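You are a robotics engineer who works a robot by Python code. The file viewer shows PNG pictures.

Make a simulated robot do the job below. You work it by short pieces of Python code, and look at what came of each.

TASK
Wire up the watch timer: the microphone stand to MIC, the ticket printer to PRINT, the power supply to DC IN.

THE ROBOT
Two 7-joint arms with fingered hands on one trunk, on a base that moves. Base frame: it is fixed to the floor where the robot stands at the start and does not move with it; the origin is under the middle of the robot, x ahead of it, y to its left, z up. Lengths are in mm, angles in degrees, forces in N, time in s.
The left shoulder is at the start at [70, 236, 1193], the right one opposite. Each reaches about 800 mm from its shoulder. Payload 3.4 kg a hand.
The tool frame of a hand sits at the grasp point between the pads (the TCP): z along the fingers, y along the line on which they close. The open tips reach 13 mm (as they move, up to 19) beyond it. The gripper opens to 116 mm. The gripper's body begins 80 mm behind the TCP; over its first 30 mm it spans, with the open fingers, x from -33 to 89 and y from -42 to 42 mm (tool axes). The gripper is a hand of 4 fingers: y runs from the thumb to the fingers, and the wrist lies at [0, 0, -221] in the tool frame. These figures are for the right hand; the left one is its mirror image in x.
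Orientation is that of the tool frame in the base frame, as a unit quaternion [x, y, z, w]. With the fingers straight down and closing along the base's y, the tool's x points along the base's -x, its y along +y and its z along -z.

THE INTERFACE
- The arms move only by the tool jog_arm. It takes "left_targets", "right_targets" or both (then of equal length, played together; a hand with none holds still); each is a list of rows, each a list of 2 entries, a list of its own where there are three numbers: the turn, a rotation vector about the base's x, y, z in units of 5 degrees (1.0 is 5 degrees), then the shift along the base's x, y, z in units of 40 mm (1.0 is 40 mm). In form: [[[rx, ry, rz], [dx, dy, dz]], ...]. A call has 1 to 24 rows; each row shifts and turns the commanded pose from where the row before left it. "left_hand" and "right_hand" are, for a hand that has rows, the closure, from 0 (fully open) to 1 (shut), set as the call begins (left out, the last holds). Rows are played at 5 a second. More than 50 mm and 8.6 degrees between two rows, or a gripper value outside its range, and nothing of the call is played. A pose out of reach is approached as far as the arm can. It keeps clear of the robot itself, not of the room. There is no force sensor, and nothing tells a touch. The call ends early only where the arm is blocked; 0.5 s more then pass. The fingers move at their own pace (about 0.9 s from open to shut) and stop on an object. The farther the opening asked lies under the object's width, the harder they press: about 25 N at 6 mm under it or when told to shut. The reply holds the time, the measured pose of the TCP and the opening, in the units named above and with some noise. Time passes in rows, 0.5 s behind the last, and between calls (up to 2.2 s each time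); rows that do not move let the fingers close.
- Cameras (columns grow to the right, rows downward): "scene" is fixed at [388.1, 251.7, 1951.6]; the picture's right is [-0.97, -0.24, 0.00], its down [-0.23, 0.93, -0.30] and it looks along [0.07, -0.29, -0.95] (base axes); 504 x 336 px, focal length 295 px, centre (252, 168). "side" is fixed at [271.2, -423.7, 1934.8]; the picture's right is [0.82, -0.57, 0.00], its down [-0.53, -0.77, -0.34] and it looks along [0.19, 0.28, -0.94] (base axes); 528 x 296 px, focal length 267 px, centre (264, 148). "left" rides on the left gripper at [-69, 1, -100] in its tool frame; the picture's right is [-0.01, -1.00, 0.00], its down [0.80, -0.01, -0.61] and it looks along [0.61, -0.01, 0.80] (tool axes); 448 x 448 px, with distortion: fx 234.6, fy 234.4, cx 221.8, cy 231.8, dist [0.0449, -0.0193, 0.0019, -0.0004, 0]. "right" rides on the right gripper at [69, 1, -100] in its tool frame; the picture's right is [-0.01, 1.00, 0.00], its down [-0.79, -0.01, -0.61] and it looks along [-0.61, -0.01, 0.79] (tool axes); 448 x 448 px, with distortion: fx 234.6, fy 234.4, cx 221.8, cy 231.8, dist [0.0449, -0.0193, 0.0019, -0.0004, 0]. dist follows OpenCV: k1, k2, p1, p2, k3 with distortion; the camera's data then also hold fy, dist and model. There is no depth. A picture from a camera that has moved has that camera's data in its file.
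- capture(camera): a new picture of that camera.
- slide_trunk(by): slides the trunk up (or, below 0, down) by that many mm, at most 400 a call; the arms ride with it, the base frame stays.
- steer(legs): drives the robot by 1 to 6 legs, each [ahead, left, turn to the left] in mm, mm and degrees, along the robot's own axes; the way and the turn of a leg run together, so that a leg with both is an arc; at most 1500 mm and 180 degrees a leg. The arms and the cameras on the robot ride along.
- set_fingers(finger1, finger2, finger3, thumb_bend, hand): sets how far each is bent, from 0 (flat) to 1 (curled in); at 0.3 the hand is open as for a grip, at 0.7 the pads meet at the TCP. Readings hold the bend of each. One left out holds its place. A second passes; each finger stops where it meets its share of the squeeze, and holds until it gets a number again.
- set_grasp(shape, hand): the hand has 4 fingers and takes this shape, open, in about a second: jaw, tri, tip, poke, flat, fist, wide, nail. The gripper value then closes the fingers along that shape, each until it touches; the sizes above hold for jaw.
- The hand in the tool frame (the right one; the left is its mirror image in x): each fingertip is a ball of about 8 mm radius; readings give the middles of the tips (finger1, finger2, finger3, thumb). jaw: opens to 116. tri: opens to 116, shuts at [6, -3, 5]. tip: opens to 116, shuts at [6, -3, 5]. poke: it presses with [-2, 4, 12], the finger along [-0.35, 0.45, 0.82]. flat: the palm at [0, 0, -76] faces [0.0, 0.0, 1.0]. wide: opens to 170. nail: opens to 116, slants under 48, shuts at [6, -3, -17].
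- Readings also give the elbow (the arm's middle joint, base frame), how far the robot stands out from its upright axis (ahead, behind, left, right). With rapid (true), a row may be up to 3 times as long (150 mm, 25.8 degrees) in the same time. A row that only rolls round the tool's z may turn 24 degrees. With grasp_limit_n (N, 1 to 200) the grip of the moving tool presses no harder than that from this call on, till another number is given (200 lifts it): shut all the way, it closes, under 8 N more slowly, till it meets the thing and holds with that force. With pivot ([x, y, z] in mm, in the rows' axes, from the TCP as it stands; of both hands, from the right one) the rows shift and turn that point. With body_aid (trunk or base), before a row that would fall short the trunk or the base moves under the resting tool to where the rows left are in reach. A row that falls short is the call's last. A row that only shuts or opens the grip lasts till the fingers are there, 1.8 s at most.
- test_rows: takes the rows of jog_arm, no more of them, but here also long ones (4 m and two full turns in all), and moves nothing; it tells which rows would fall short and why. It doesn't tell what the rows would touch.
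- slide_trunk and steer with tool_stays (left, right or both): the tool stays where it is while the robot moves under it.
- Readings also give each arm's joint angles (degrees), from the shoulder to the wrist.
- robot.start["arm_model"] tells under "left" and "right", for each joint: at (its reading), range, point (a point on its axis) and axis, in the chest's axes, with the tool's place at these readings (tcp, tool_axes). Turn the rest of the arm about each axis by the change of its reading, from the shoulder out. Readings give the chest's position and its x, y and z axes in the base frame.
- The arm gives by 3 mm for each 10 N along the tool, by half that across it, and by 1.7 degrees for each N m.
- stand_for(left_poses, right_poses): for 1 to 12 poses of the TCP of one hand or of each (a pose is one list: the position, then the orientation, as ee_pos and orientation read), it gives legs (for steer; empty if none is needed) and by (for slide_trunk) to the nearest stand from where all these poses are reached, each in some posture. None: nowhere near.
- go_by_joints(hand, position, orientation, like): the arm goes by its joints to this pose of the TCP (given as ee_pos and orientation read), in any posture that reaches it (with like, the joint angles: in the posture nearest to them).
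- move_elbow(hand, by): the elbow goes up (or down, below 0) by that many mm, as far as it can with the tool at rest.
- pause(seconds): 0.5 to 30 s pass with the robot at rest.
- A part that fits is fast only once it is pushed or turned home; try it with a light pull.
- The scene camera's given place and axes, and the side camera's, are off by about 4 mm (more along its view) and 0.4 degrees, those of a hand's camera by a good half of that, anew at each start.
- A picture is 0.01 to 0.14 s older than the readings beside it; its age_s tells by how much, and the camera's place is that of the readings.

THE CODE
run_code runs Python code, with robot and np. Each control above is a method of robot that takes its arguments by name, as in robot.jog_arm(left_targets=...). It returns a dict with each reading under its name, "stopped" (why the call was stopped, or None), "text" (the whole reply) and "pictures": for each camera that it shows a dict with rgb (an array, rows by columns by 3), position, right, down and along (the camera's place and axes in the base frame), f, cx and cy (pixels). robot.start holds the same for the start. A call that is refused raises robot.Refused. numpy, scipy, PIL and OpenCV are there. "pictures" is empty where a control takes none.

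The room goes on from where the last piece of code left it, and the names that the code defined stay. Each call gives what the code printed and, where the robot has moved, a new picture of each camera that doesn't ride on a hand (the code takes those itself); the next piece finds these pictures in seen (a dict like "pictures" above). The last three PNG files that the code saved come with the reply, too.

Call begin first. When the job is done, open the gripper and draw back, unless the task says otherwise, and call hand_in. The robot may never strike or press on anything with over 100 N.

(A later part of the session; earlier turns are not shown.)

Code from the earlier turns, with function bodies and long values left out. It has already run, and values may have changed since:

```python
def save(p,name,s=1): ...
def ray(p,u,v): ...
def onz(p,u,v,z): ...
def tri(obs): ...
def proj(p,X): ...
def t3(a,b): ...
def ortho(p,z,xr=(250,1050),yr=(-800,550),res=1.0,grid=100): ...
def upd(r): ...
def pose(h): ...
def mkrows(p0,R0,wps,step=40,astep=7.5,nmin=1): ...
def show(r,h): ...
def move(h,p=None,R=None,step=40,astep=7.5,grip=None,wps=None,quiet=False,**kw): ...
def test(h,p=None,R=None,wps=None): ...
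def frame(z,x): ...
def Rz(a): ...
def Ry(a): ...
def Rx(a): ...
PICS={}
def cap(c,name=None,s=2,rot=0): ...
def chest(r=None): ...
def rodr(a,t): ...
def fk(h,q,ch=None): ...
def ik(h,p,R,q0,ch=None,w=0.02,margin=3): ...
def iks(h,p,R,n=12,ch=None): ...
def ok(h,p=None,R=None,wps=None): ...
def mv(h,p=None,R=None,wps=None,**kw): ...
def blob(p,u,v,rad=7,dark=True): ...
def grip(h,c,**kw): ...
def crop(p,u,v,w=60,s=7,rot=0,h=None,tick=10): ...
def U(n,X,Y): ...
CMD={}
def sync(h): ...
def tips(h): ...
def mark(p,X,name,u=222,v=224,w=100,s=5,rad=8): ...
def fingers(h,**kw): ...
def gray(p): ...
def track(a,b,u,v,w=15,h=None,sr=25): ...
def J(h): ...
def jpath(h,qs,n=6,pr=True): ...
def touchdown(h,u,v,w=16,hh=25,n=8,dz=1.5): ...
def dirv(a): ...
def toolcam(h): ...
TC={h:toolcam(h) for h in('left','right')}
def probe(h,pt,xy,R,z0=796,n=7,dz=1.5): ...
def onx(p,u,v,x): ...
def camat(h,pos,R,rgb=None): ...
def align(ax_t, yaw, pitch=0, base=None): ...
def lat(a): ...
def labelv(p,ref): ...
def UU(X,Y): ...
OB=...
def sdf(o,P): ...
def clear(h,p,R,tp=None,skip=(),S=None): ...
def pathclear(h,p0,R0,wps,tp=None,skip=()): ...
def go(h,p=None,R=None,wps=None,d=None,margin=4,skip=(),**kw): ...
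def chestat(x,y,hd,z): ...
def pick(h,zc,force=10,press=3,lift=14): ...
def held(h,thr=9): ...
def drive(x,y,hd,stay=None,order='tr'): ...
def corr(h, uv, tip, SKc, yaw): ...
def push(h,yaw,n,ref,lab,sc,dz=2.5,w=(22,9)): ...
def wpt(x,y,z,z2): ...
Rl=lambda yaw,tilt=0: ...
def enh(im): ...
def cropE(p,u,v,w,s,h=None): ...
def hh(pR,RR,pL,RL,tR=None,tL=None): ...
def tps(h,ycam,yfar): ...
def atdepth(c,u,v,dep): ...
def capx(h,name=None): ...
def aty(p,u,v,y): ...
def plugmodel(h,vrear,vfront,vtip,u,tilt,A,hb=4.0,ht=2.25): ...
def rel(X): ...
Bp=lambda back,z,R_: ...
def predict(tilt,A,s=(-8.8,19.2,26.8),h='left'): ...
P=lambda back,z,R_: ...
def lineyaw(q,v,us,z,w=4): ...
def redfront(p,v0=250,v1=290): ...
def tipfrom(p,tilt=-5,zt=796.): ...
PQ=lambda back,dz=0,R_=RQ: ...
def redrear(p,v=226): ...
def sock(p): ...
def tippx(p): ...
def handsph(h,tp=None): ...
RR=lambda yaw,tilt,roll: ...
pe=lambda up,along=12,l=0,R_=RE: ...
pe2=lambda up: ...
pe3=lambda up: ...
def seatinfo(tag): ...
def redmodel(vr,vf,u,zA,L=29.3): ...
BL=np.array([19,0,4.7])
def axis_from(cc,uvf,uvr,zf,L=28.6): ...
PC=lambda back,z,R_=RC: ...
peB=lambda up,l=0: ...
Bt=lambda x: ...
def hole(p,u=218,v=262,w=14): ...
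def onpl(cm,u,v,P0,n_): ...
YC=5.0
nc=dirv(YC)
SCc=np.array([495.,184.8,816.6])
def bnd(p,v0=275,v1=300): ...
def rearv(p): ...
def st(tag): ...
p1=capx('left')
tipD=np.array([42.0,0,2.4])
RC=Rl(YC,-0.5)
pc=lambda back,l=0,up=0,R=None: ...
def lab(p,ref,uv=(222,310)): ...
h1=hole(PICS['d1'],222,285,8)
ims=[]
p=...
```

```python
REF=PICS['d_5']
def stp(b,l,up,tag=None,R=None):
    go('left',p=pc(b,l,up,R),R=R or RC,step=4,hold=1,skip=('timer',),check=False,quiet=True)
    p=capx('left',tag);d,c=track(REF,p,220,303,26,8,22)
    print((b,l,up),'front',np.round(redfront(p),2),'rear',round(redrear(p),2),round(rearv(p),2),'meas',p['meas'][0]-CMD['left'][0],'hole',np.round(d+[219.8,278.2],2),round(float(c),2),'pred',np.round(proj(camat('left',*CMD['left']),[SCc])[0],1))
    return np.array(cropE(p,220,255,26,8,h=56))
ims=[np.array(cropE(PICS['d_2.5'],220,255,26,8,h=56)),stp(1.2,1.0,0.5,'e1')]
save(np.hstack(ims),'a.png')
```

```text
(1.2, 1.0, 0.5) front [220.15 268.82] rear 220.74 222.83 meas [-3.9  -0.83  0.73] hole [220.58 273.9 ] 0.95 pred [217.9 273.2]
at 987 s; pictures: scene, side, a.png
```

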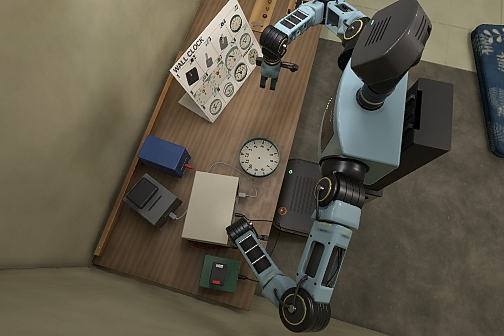

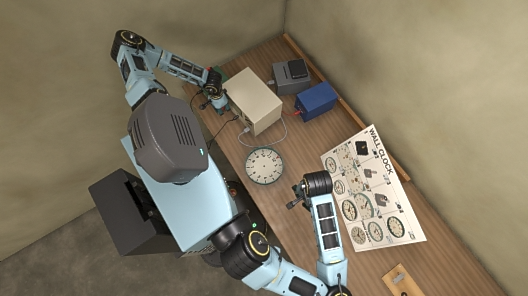

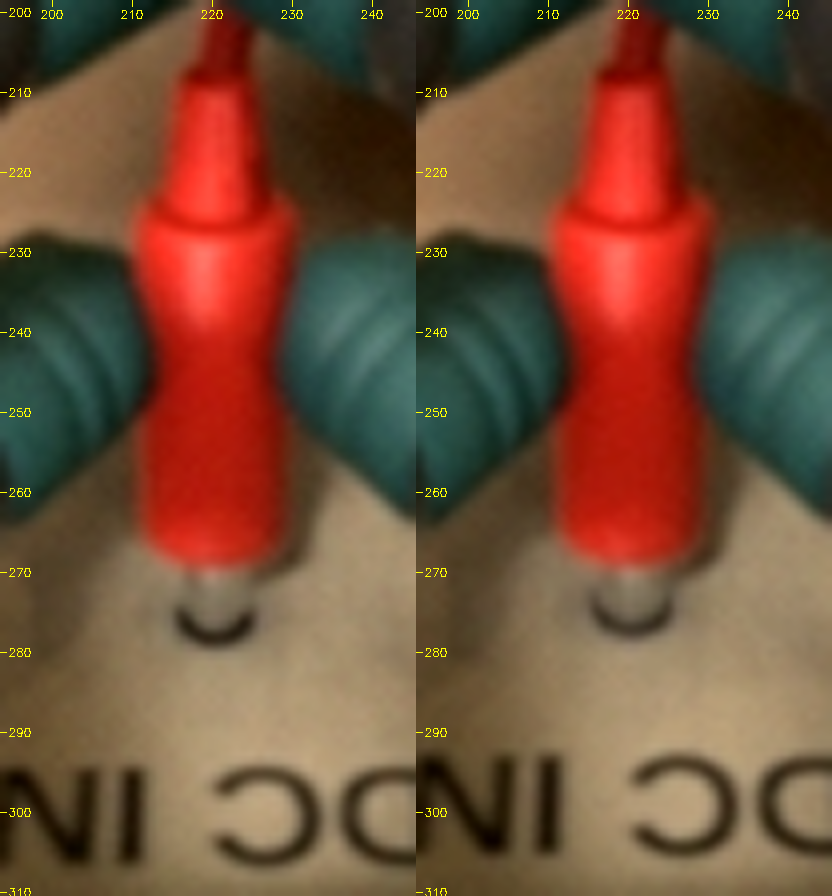

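```python
ims=[stp(0.8,1.0,1.8,'e2')]
ims.append(stp(0.2,1.0,2.8,'e3'))
save(np.hstack(ims),'a.png')
```

```text
(0.8, 1.0, 1.8) front [219.95 268.16] rear 220.8 222.85 meas [-3.2  -1.37  0.13] hole [220.15 271.84] 0.92 pred [217.9 271.4]
(0.2, 1.0, 2.8) front [219.81 267.84] rear 220.85 223.14 meas [-4.1  -1.62 -0.47] hole [219.89 270.29] 0.93 pred [218.  269.6]
at 988 s; pictures: scene, side, a.png
```

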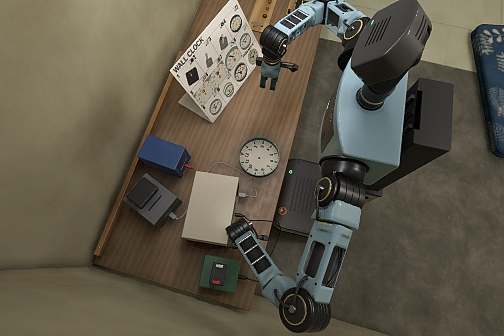

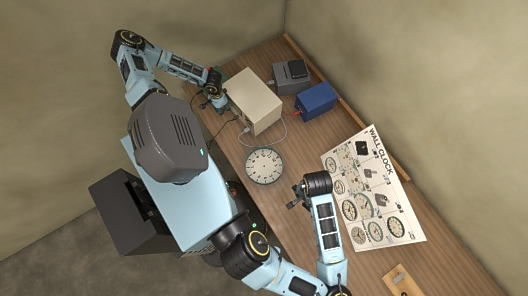

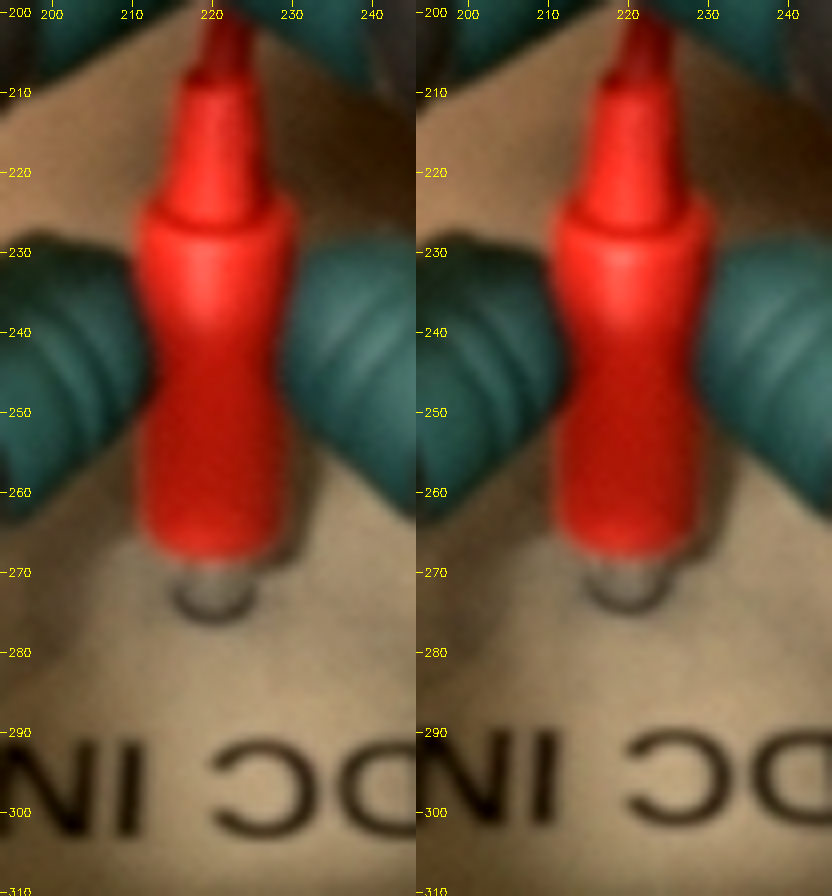

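```python
s0=cap('scene')
ims=[stp(-1.0,1.0,3.7,'e4')]
ims.append(stp(-2.5,1.0,4.0,'e5'))
s1=cap('scene');print(track(s0,s1,195,173,8,8,5))
save(np.hstack(ims),'a.png')
```

```text
(-1.0, 1.0, 3.7) front [219.93 267.15] rear 220.7 223.08 meas [-4.19 -1.82  1.13] hole [220.17 267.85] 0.88 pred [218.  267.3]
(-2.5, 1.0, 4.0) front [219.89 267.07] rear 220.72 222.96 meas [-4.89 -0.76 -0.07] hole [220.12 266.71] 0.86 pred [218.  265.4]
(array([0.  , 0.01]), np.float32(0.99971443))
at 989 s; pictures: scene, side, a.png
```

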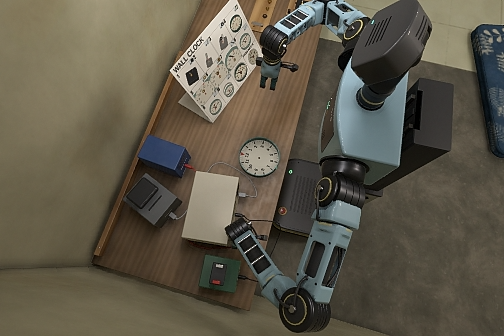

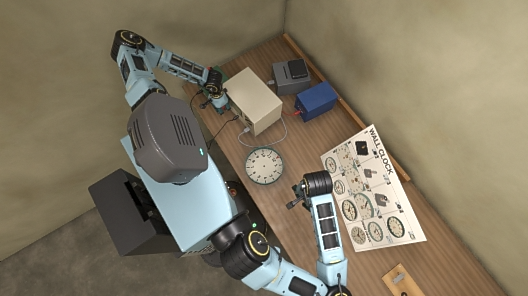

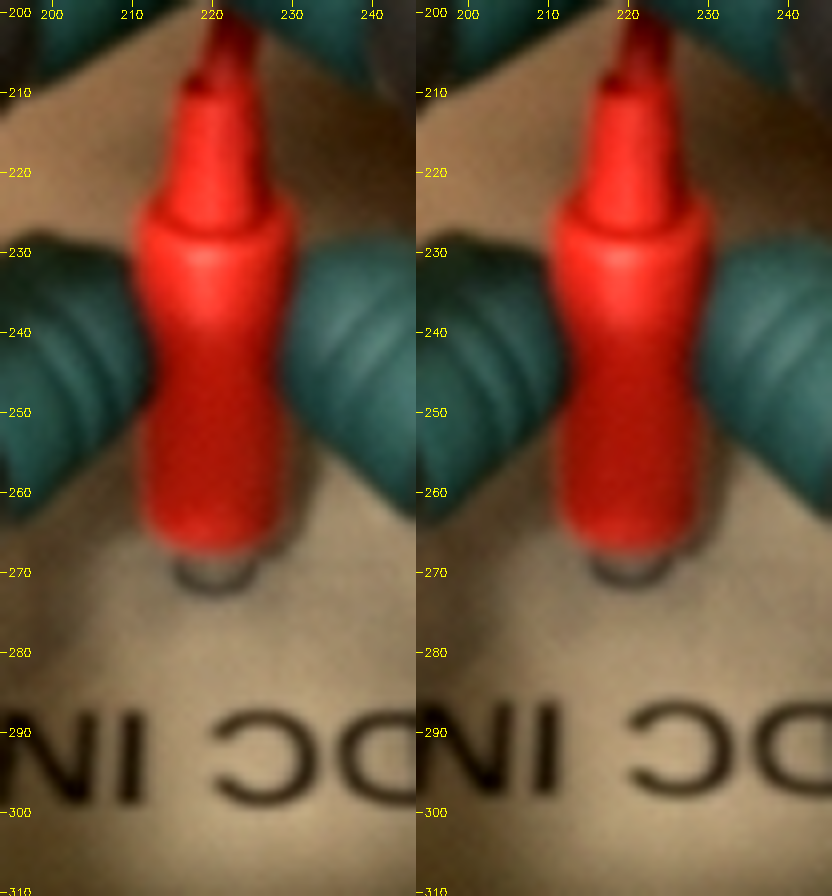

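```python
ims=[stp(-4.2,1.0,4.3,'e6')]
ims.append(stp(-6.0,1.0,4.4,'e7'))
s1=cap('scene');print(track(s0,s1,195,173,8,8,5))
print(np.degrees((pose('left')[1]*CMD['left'][1].inv()).as_rotvec()))
save(np.hstack(ims),'a.png')
```

```text
(-4.2, 1.0, 4.3) front [219.87 266.94] rear 220.78 222.54 meas [-5.18 -1.1  -0.77] hole [220.11 265.86] 0.87 pred [218.  263.2]
(-6.0, 1.0, 4.4) front [219.86 266.84] rear 220.84 222.54 meas [-6.57 -1.26 -0.97] hole [220.   265.32] 0.88 pred [218.  261.1]
(array([0.  , 0.01]), np.float32(0.9996865))
[0.01 0.19 0.04]
at 990 s; pictures: scene, side, a.png
```

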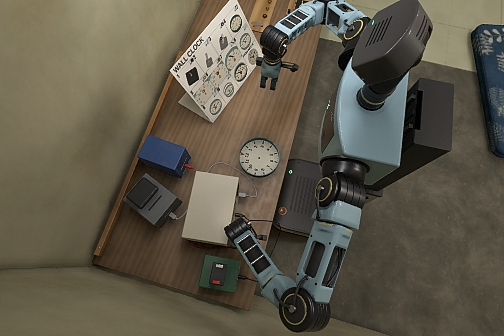

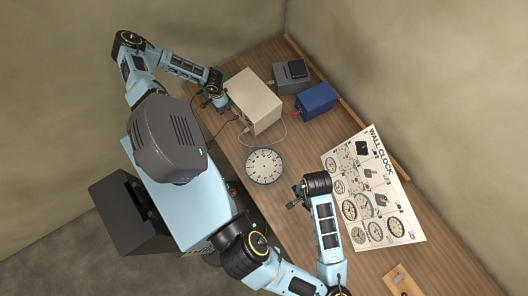

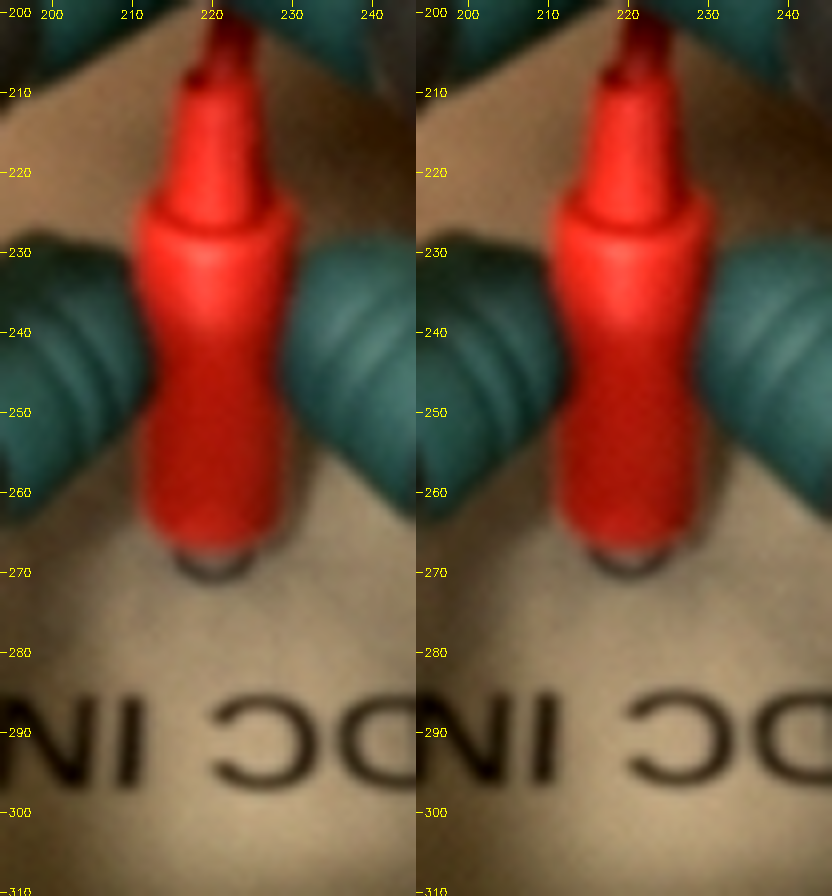

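```python
ims=[stp(-7.6,1.0,4.5,'e8')]
s1=cap('scene');print(track(s0,s1,195,173,8,8,5),track(s0,s1,228,244,6,6,5))
print(np.degrees((pose('left')[1]*CMD['left'][1].inv()).as_rotvec()))
save(np.hstack(ims),'a.png')
s=cap('side');save(np.array(crop(s,225,100,30,14)),'s.png')
```

```text
(-7.6, 1.0, 4.5) front [219.77 266.5 ] rear 220.82 221.92 meas [-5.97 -1.1   0.13] hole [219.91 263.3 ] 0.85 pred [218.  259.2]
(array([0.  , 0.01]), np.float32(0.9996173)) (array([-0.81, -0.02]), np.float32(0.9136463))
[0.01 0.19 0.04]
at 991 s; pictures: scene, side, a.png, s.png
```

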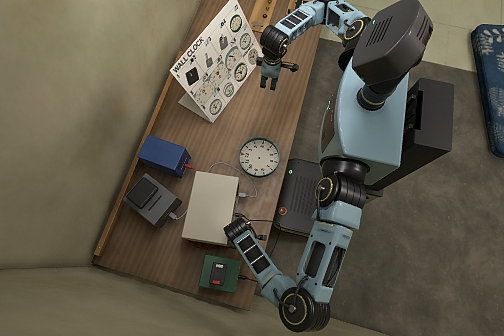

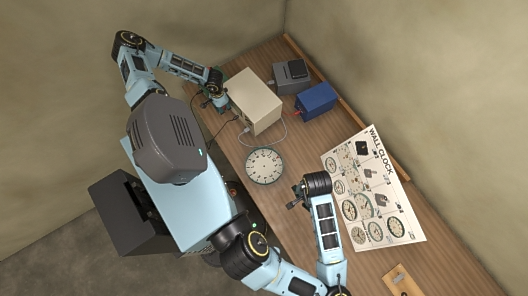

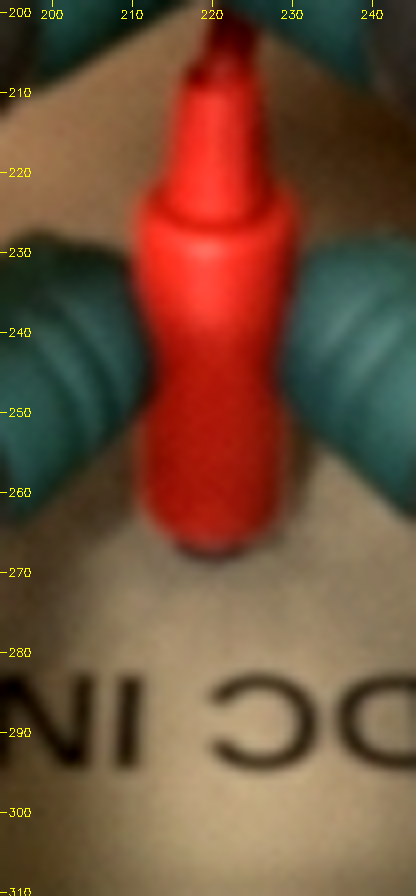

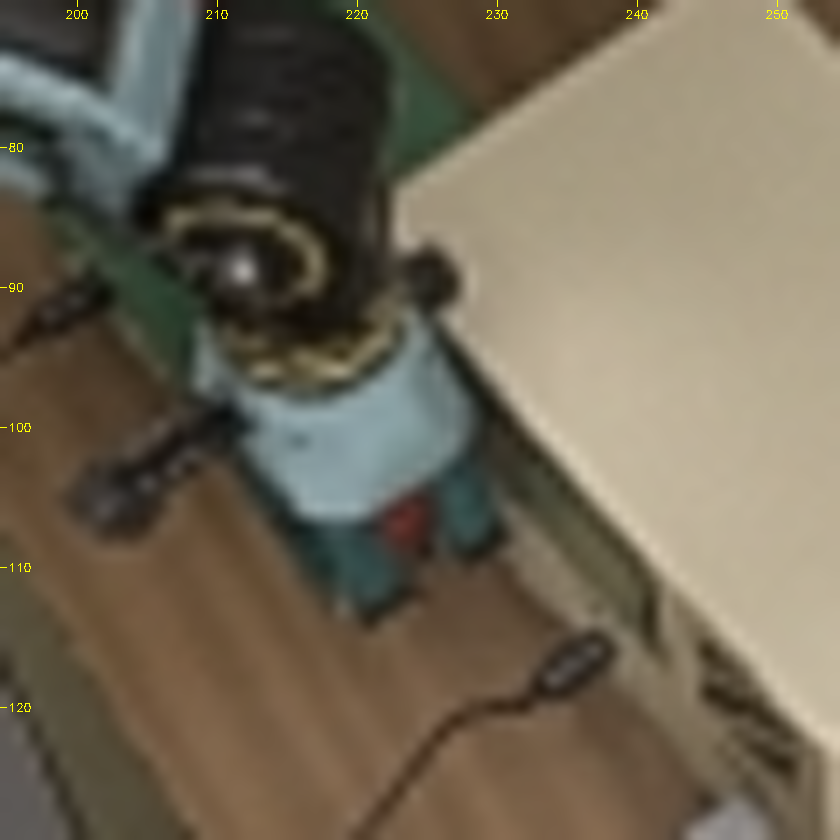

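```python
p0,R0=CMD['left'];B0=p0+R0.apply(BL)
RC2=Rl(YC,3.5)
pb=lambda f,up=0,l=0,R=None:B0+nc*f+lat(YC)*l+np.array([0,0,up])-(R or RC2).apply(BL)
def stb(f,up=0,l=0,tag=None,R=None):
    go('left',p=pb(f,up,l,R),R=R or RC2,step=4,astep=1.5,hold=1,skip=('timer',),check=False,quiet=True)
    p=capx('left',tag);d,c=track(PICS['e8'],p,220,289,26,8,22)
    s1=cap('scene')
    print((f,up,l),'front',np.round(redfront(p),2),'rear',round(redrear(p),2),round(rearv(p),2),'meas',p['meas'][0]-CMD['left'][0],'label',np.round(d,2),'lab-front',round(289+d[1]-redfront(p)[1],2),round(float(c),2),'timer',np.round(track(s0,s1,195,173,8,8,5)[0],2),np.round(track(s0,s1,183,236,6,6,5)[0],2))
    return np.array(cropE(p,220,250,26,8,h=56))
ims=[stb(-2.5,0,0,'f0',R=RC)]
ims.append(stb(-2.5,0,0,'f1'))
ims.append(stb(0.5,0,0,'f2'))
save(np.hstack(ims),'a.png')
```

```text
(-2.5, 0, 0) front [219.92 266.08] rear 220.83 221.9 meas [-3.48 -1.08  0.23] label [ 0.19 -0.92] lab-front 22.0 0.99 timer [-0.    0.01] [ 0.02 -0.01]
(-2.5, 0, 0) front [219.69 265.23] rear 220.46 223.13 meas [-3.38 -1.06  0.97] label [ 0.1  -2.27] lab-front 21.5 0.96 timer [-0.    0.01] [0.01 0.  ]
(0.5, 0, 0) front [219.7  264.89] rear 220.4 222.83 meas [-5.17 -2.32  1.07] label [ 0.11 -3.65] lab-front 20.46 0.97 timer [0.   0.01] [0.01 0.  ]
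at 993 s; pictures: scene, side, a.png
```

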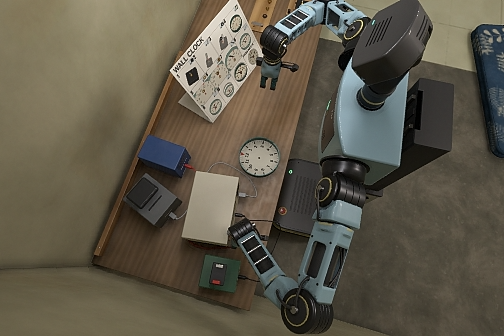

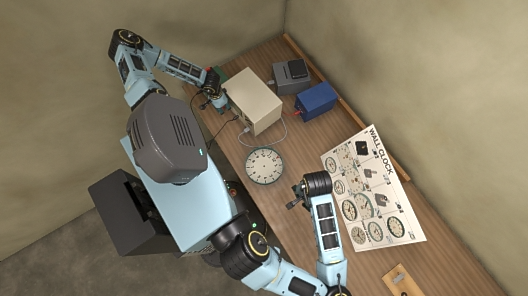

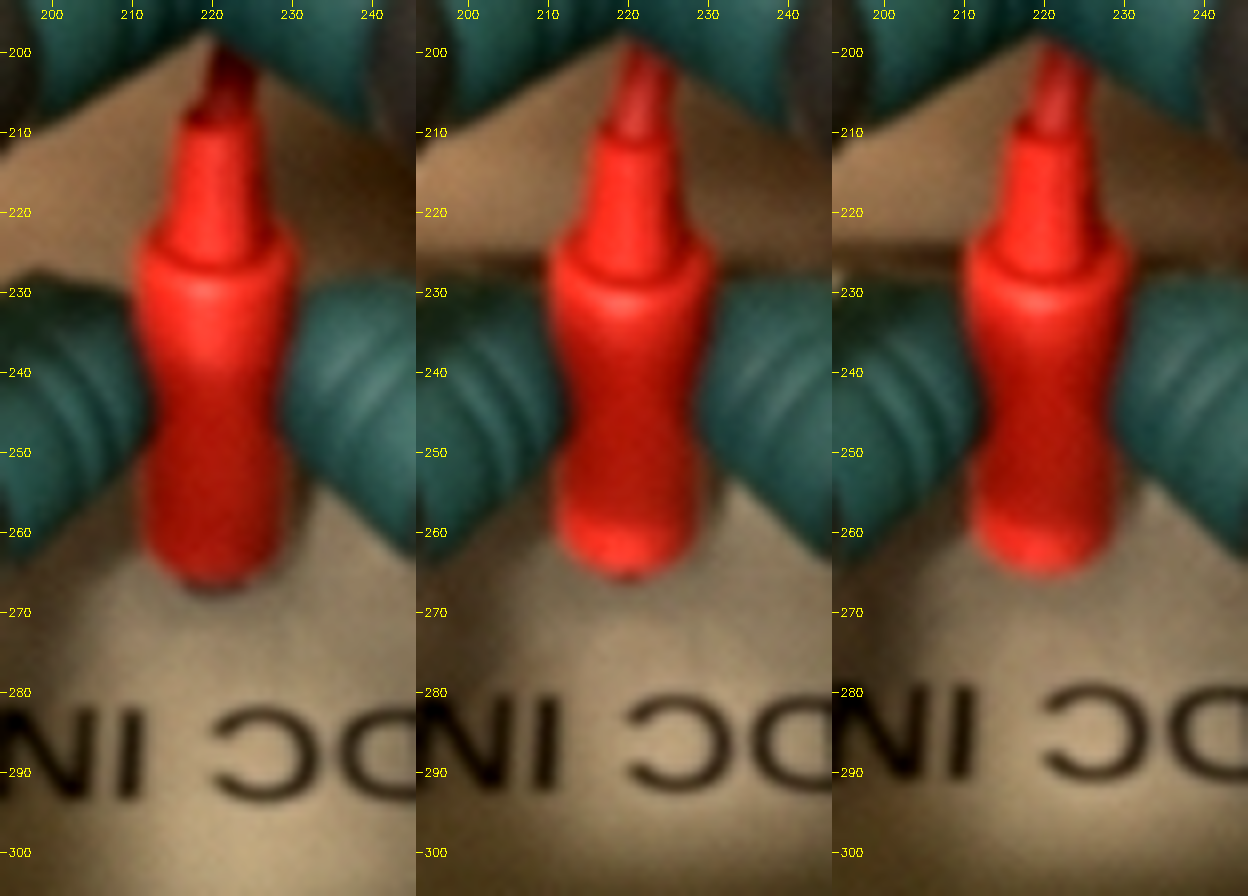

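```python
ims=[stb(2.3,0,0,'f3')]
ims.append(stb(4.0,0,0,'f4'))
save(np.hstack(ims),'a.png')
```

```text
(2.3, 0, 0) front [219.7  264.95] rear 220.39 222.27 meas [-4.07 -1.27 -0.03] label [ 0.18 -5.63] lab-front 18.42 0.97 timer [-0.    0.01] [0.02 0.  ]
(4.0, 0, 0) front [219.81 264.65] rear 220.41 221.98 meas [-5.26 -1.42  0.07] label [ 0.3  -6.23] lab-front 18.12 0.98 timer [0. 0.] [0.01 0.01]
at 994 s; pictures: scene, side, a.png
```

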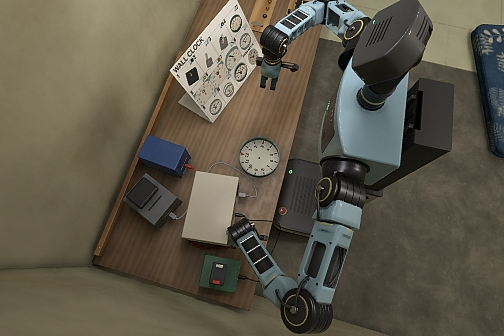

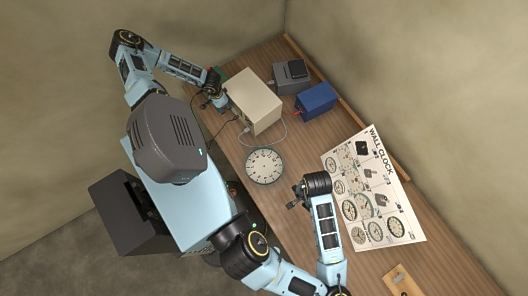

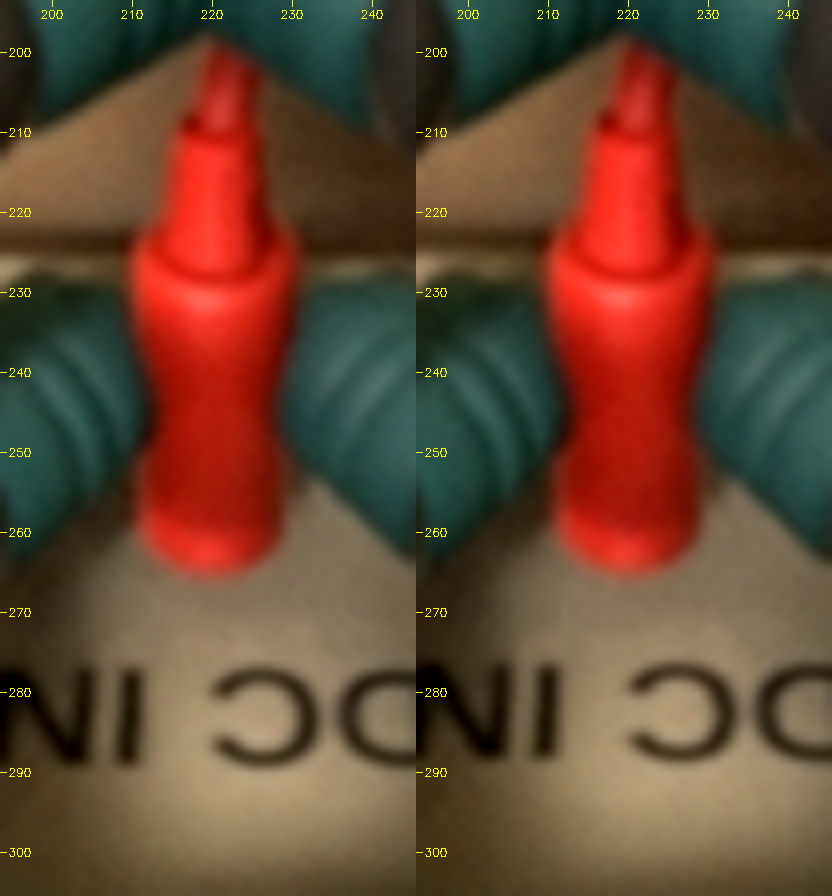

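```python
ims=[stb(5.5,0,0,'f5')]
ims.append(stb(7.0,0,0,'f6'))
save(np.hstack(ims),'a.png')
```

```text
(5.5, 0, 0) front [219.82 263.9 ] rear 220.45 220.95 meas [-6.35 -2.25  0.87] label [ 0.34 -7.12] lab-front 17.98 0.98 timer [-0.    0.01] [0.02 0.01]
(7.0, 0, 0) front [219.93 262.58] rear 220.42 219.85 meas [-7.95 -1.28  2.17] label [ 0.28 -8.26] lab-front 18.16 0.97 timer [-0.    0.01] [ 0.01 -0.  ]
at 995 s; pictures: scene, side, a.png
```

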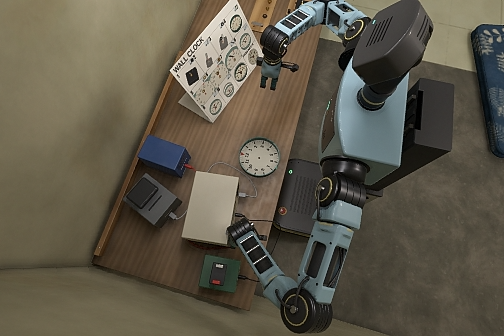

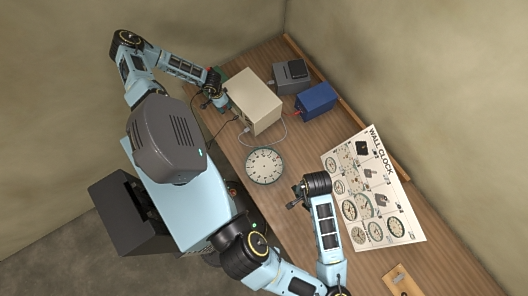

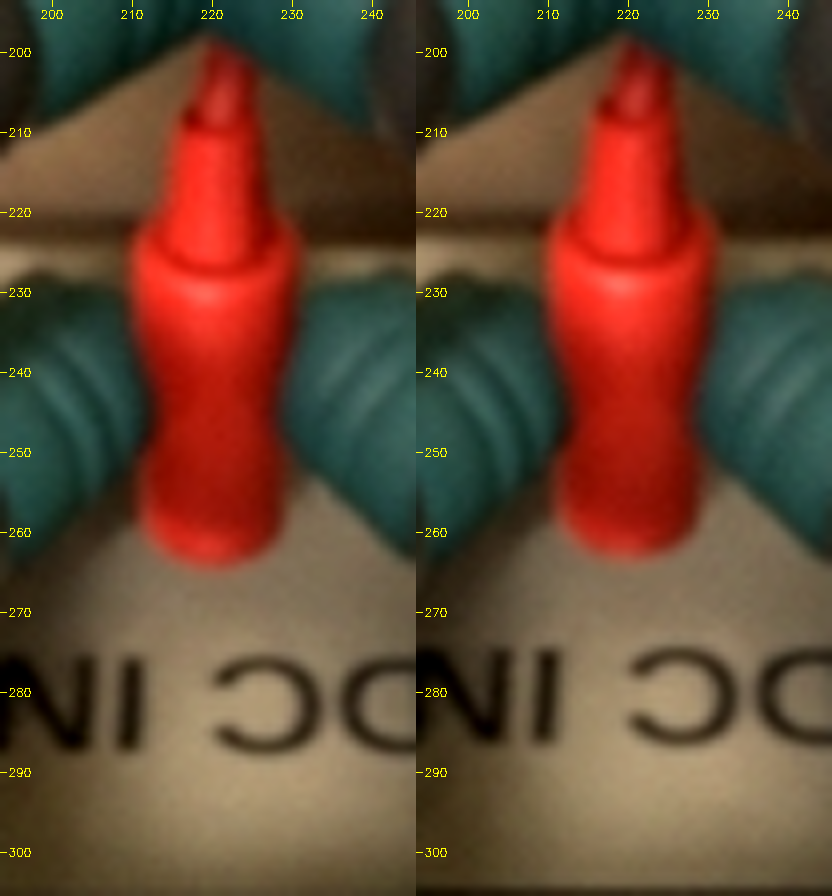

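```python
ims=[stb(2.0,0.5,0,'f7')]
ims.append(stb(-0.3,0.5,0,'f8'))
ims.append(stb(3.0,0.5,0,'f9'))
save(np.hstack(ims),'a.png')
```

```text
(2.0, 0.5, 0) front [219.81 262.57] rear 220.35 219.96 meas [-3.37 -0.75  1.87] label [ 0.13 -8.64] lab-front 17.79 0.97 timer [-0.    0.01] [ 0.01 -0.  ]
(-0.3, 0.5, 0) front [219.19 263.75] rear 219.98 221.16 meas [-1.18 -0.85  0.27] label [-0.28 -7.35] lab-front 17.9 0.97 timer [-0.    0.01] [ 0.01 -0.  ]
(3.0, 0.5, 0) front [219.02 263.4 ] rear 219.9 220.76 meas [-3.96 -0.94  0.27] label [-0.63 -7.55] lab-front 18.05 0.95 timer [-0.    0.01] [0.02 0.  ]
at 998 s; pictures: scene, side, a.png
```

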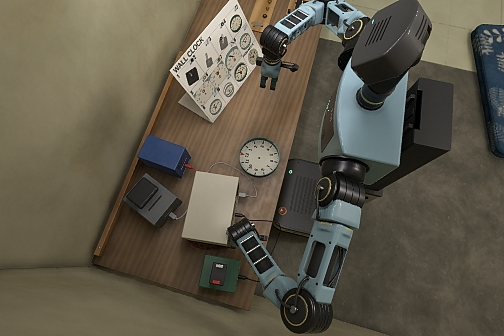

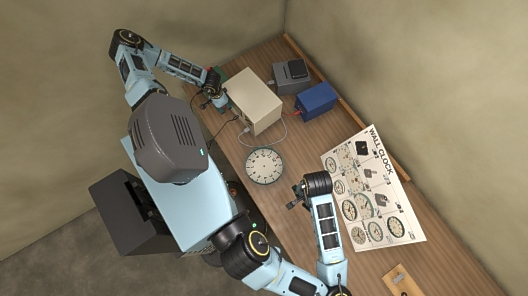

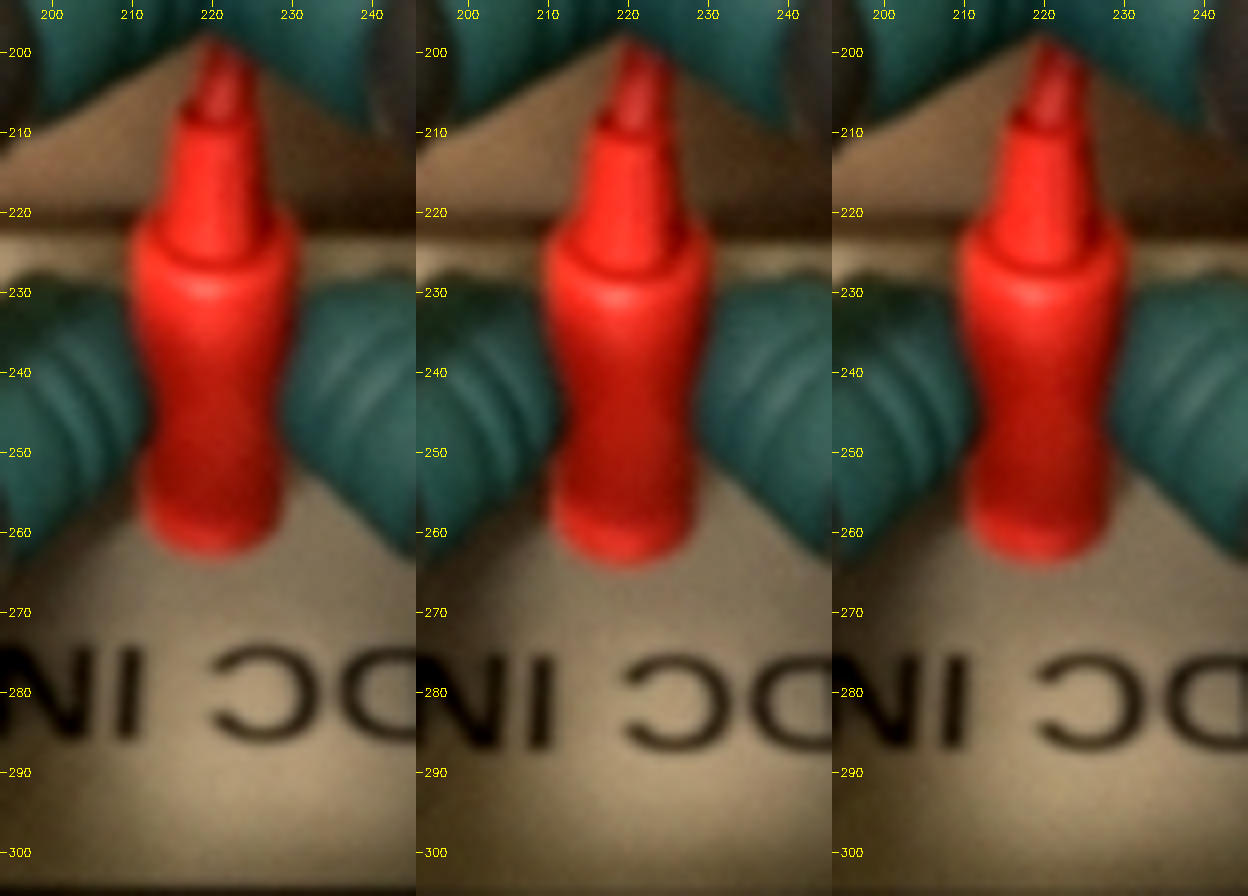

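```python
ims=[stb(-2.3,0.3,0,'g1')]
ims.append(stb(4.5,0.3,0,'g2'))
ims.append(stb(1.0,0.3,0,'g3'))
grip('left',0.82,grasp_limit_n=200)
p=capx('left','g4');d,c=track(PICS['e8'],p,220,289,26,8,22);print(redfront(p),289+d[1]-redfront(p)[1])
ims.append(np.array(cropE(p,220,250,26,8,h=56)))
save(np.hstack(ims),'a.png');save(p,'b.png',2)
```

```text
(-2.3, 0.3, 0) front [219.26 263.93] rear 219.99 221.16 meas [ 0.72 -0.77  0.27] label [-0.27 -7.08] lab-front 17.99 0.98 timer [-0.    0.01] [0.02 0.01]
(4.5, 0.3, 0) front [219.2  263.39] rear 219.91 220.5 meas [-4.56 -0.67 -0.13] label [-0.41 -7.28] lab-front 18.33 0.96 timer [-0.    0.02] [0.01 0.  ]
(1.0, 0.3, 0) front [219.06 263.76] rear 219.81 220.81 meas [-1.37 -0.26 -0.13] label [-0.57 -7.08] lab-front 18.16 0.97 timer [-0.    0.01] [0.01 0.  ]
left grip 0.82 gap 21.8 [0.63, 0.63, 0.63, 0.62] [[-19.0, 17.7, 5.0], [18.9, 17.9, 3.7], [19.5, -19.2, 5.6], [-18.4, -17.9, 4.5]]
(np.float64(217.9524627505433), np.float64(264.2398656028807)) 18.394461927980217
at 1001 s; pictures: scene, side, a.png, b.png
```

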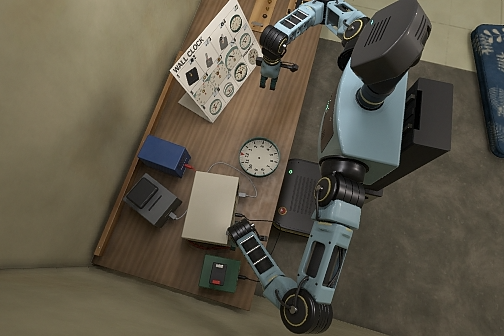

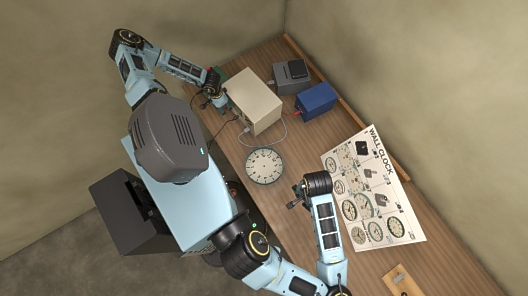

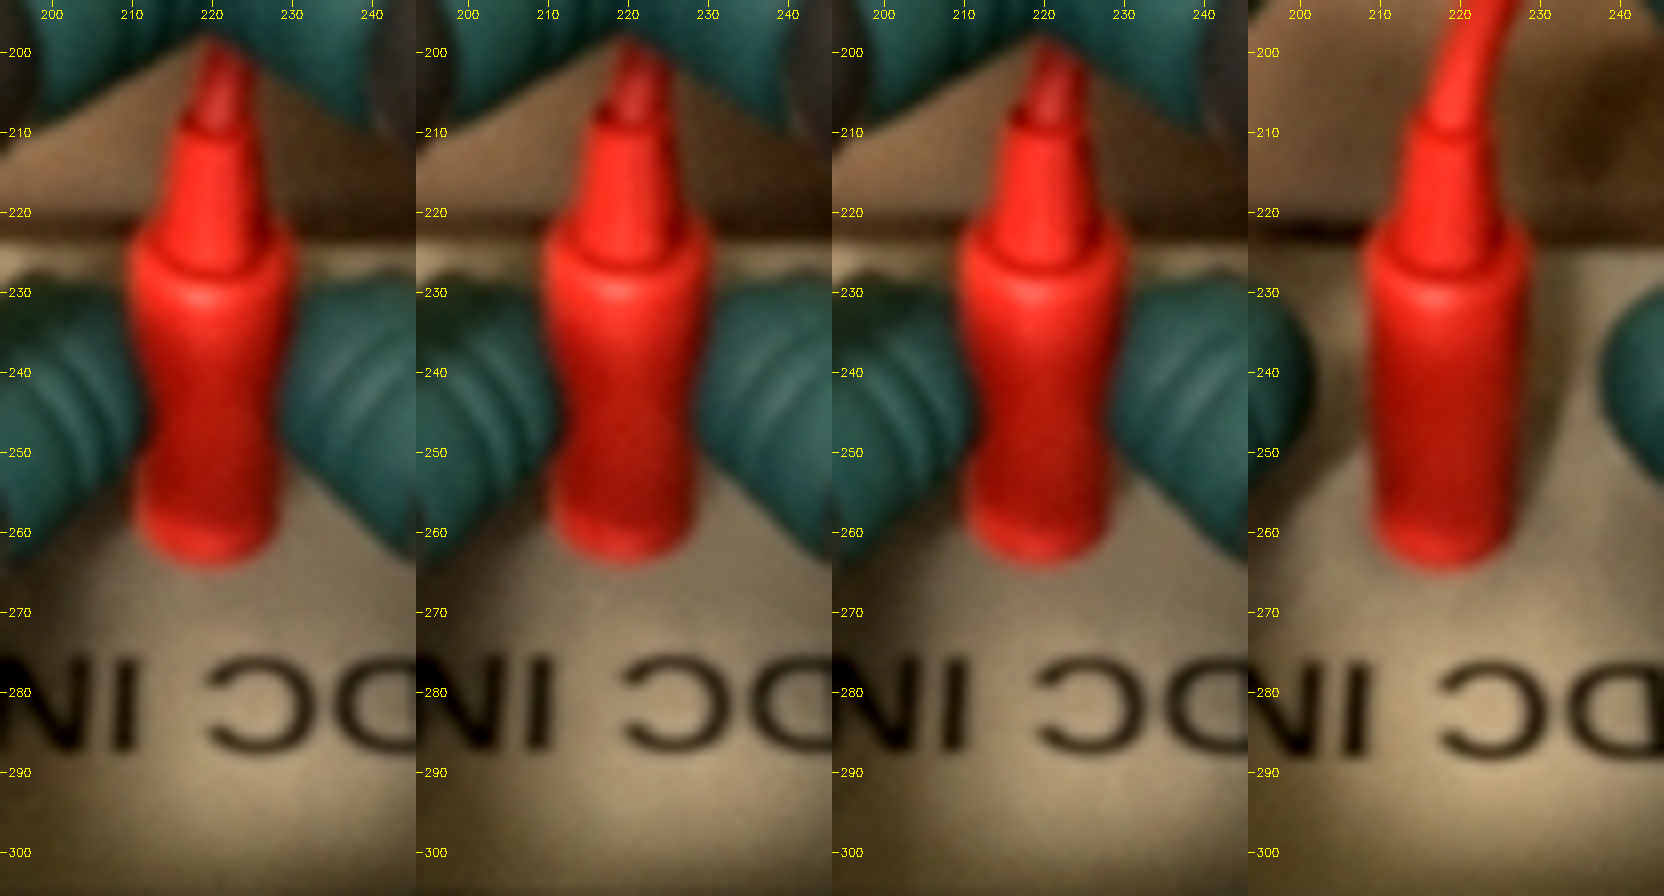

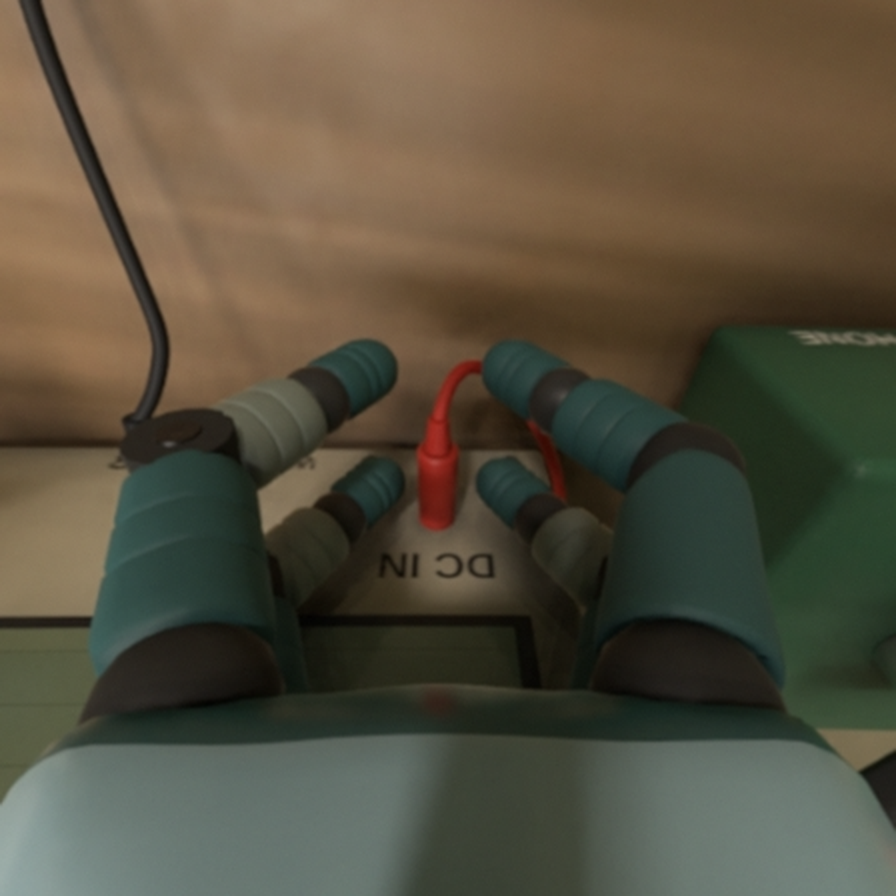

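```python
p0=CMD['left'][0]
go('left',wps=[(p0+[-3,0,20],None),(p0+[-20,-3,60],None)],step=12,skip=('timer',))
p=capx('left','g5')
OB['dcplug']={'c':[475,183],'yaw':5,'h':[21,7],'z':(781,824)}
go('left',wps=[([430,170,990],Rl(5,0))],step=25)
p1=capx('left','g6')
save(np.hstack([p['rgb'],p1['rgb']]),'a.png',1.8)
for y,t in ((5,0),(-85,0)):
    for pos in ([500,150,1000],[492,200,990]):
        r=robot.test_rows(left_targets=mkrows(*CMD['left'],[(pos,Rl(y,t))],1e4,170));print(y,t,pos,r['text'].split('\n')[0][:150])
```

```text
left t 1003.1 cmd [441.37 179.86 882.83] meas-cmd [-3.17 -0.36  0.57] rot [-0.04  0.06  0.04] gap 21.9 J [  26.  100.  -64.  135. -116.   55.  141.] elb [ 223.  331. 1277.]
left t 1004.7 cmd [430. 170. 990.] meas-cmd [-1.6 -1.4 -1.6] rot [-0.21 -0.35  0.04] gap 21.9 J [ 38. 112. -54. 144. -91.  68. 133.] elb [ 184.  319. 1323.]
5 0 [500, 150, 1000] every row is in reach
5 0 [492, 200, 990] every row is in reach
-85 0 [500, 150, 1000] every row is in reach
-85 0 [492, 200, 990] every row is in reach
at 1005 s; pictures: scene, side, a.png
```

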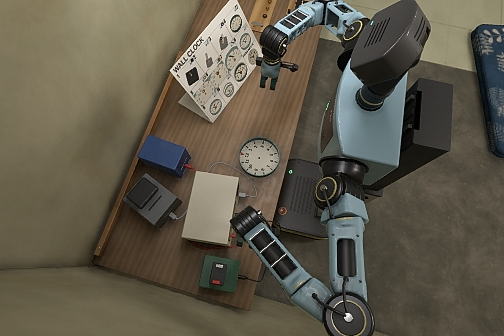

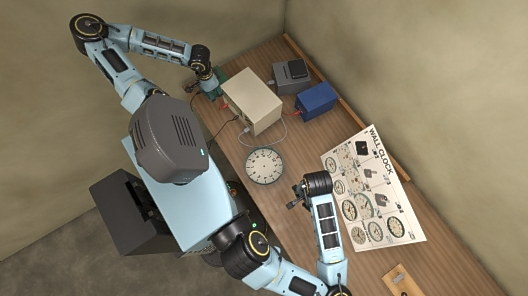

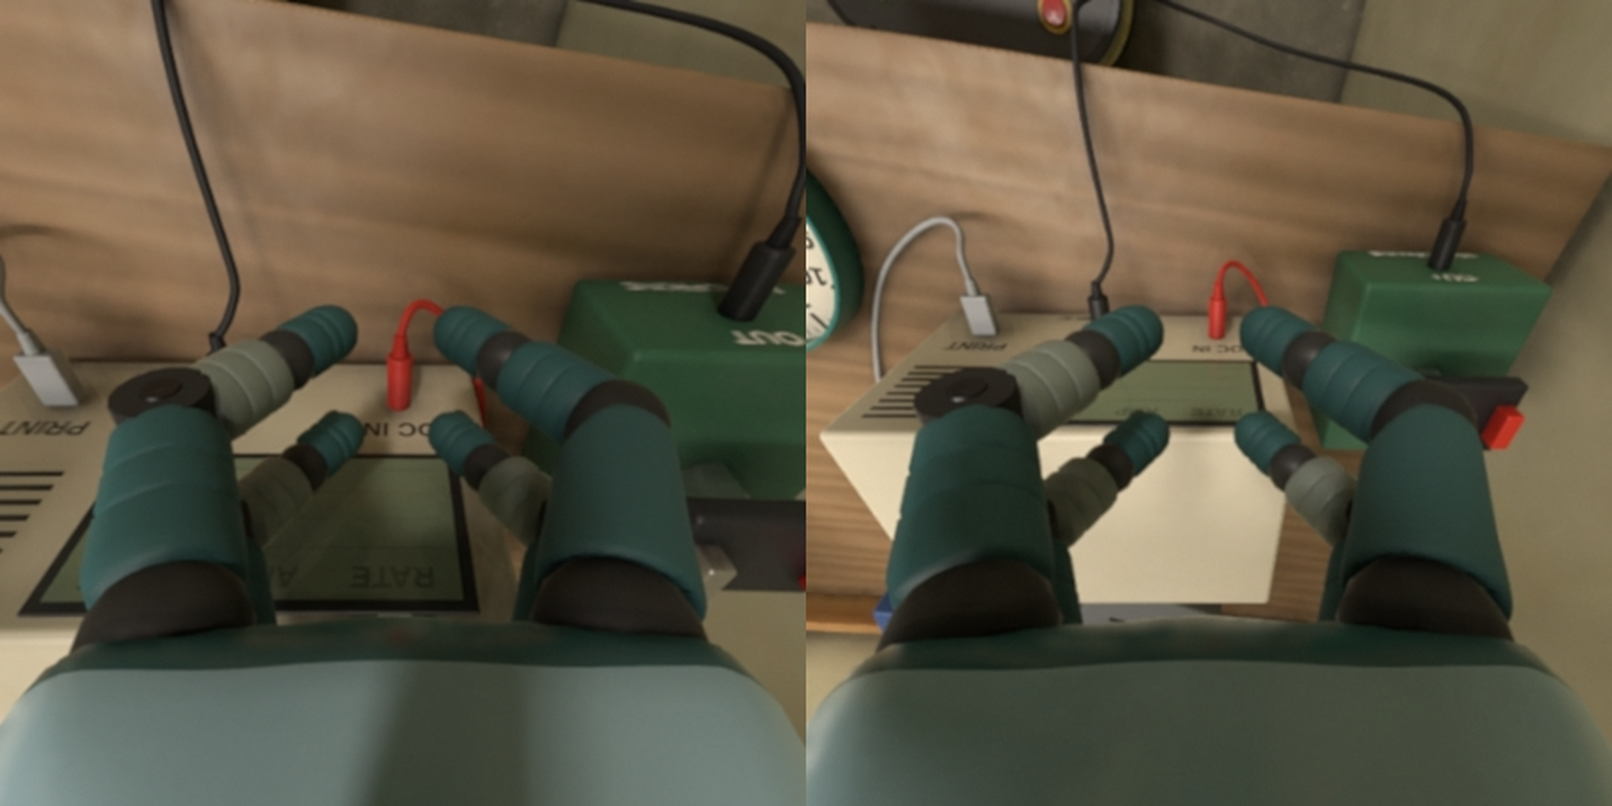

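```python
def campose(cp,R): return np.array(cp)-R.apply(TC['left']['position'])
Rv=Rl(5,0)
ims=[]
for k,l in enumerate((-30,-135)):
    cp=SCc+lat(YC)*l-nc*4;cp[2]=1052
    tp=campose(cp,Rv);print(tp)
    go('left',wps=[(tp+[0,0,25],Rv),(tp,Rv)],step=25,hold=1)
    p=capx('left','v%d'%k);ims.append(p['rgb'][0:140])
save(np.vstack(ims),'a.png',4)
```

```text
[565.81 160.22 948.88]
left t 1006.8 cmd [565.81 160.22 948.88] meas-cmd [-1.11 -1.62 -1.28] rot [-0.22 -0.24  0.04] gap 21.9 J [  41.   74.  -51.  114. -104.   87.  131.] elb [ 302.  315. 1189.]
[574.96  55.62 948.88]
left t 1008.6 cmd [574.96  55.62 948.88] meas-cmd [-1.56  0.78  0.12] rot [ 0.   -0.11  0.16] gap 21.9 J [  46.   56.  -55.  116. -112.   97.  146.] elb [ 358.  271. 1148.]
at 1009 s; pictures: scene, side, a.png
```

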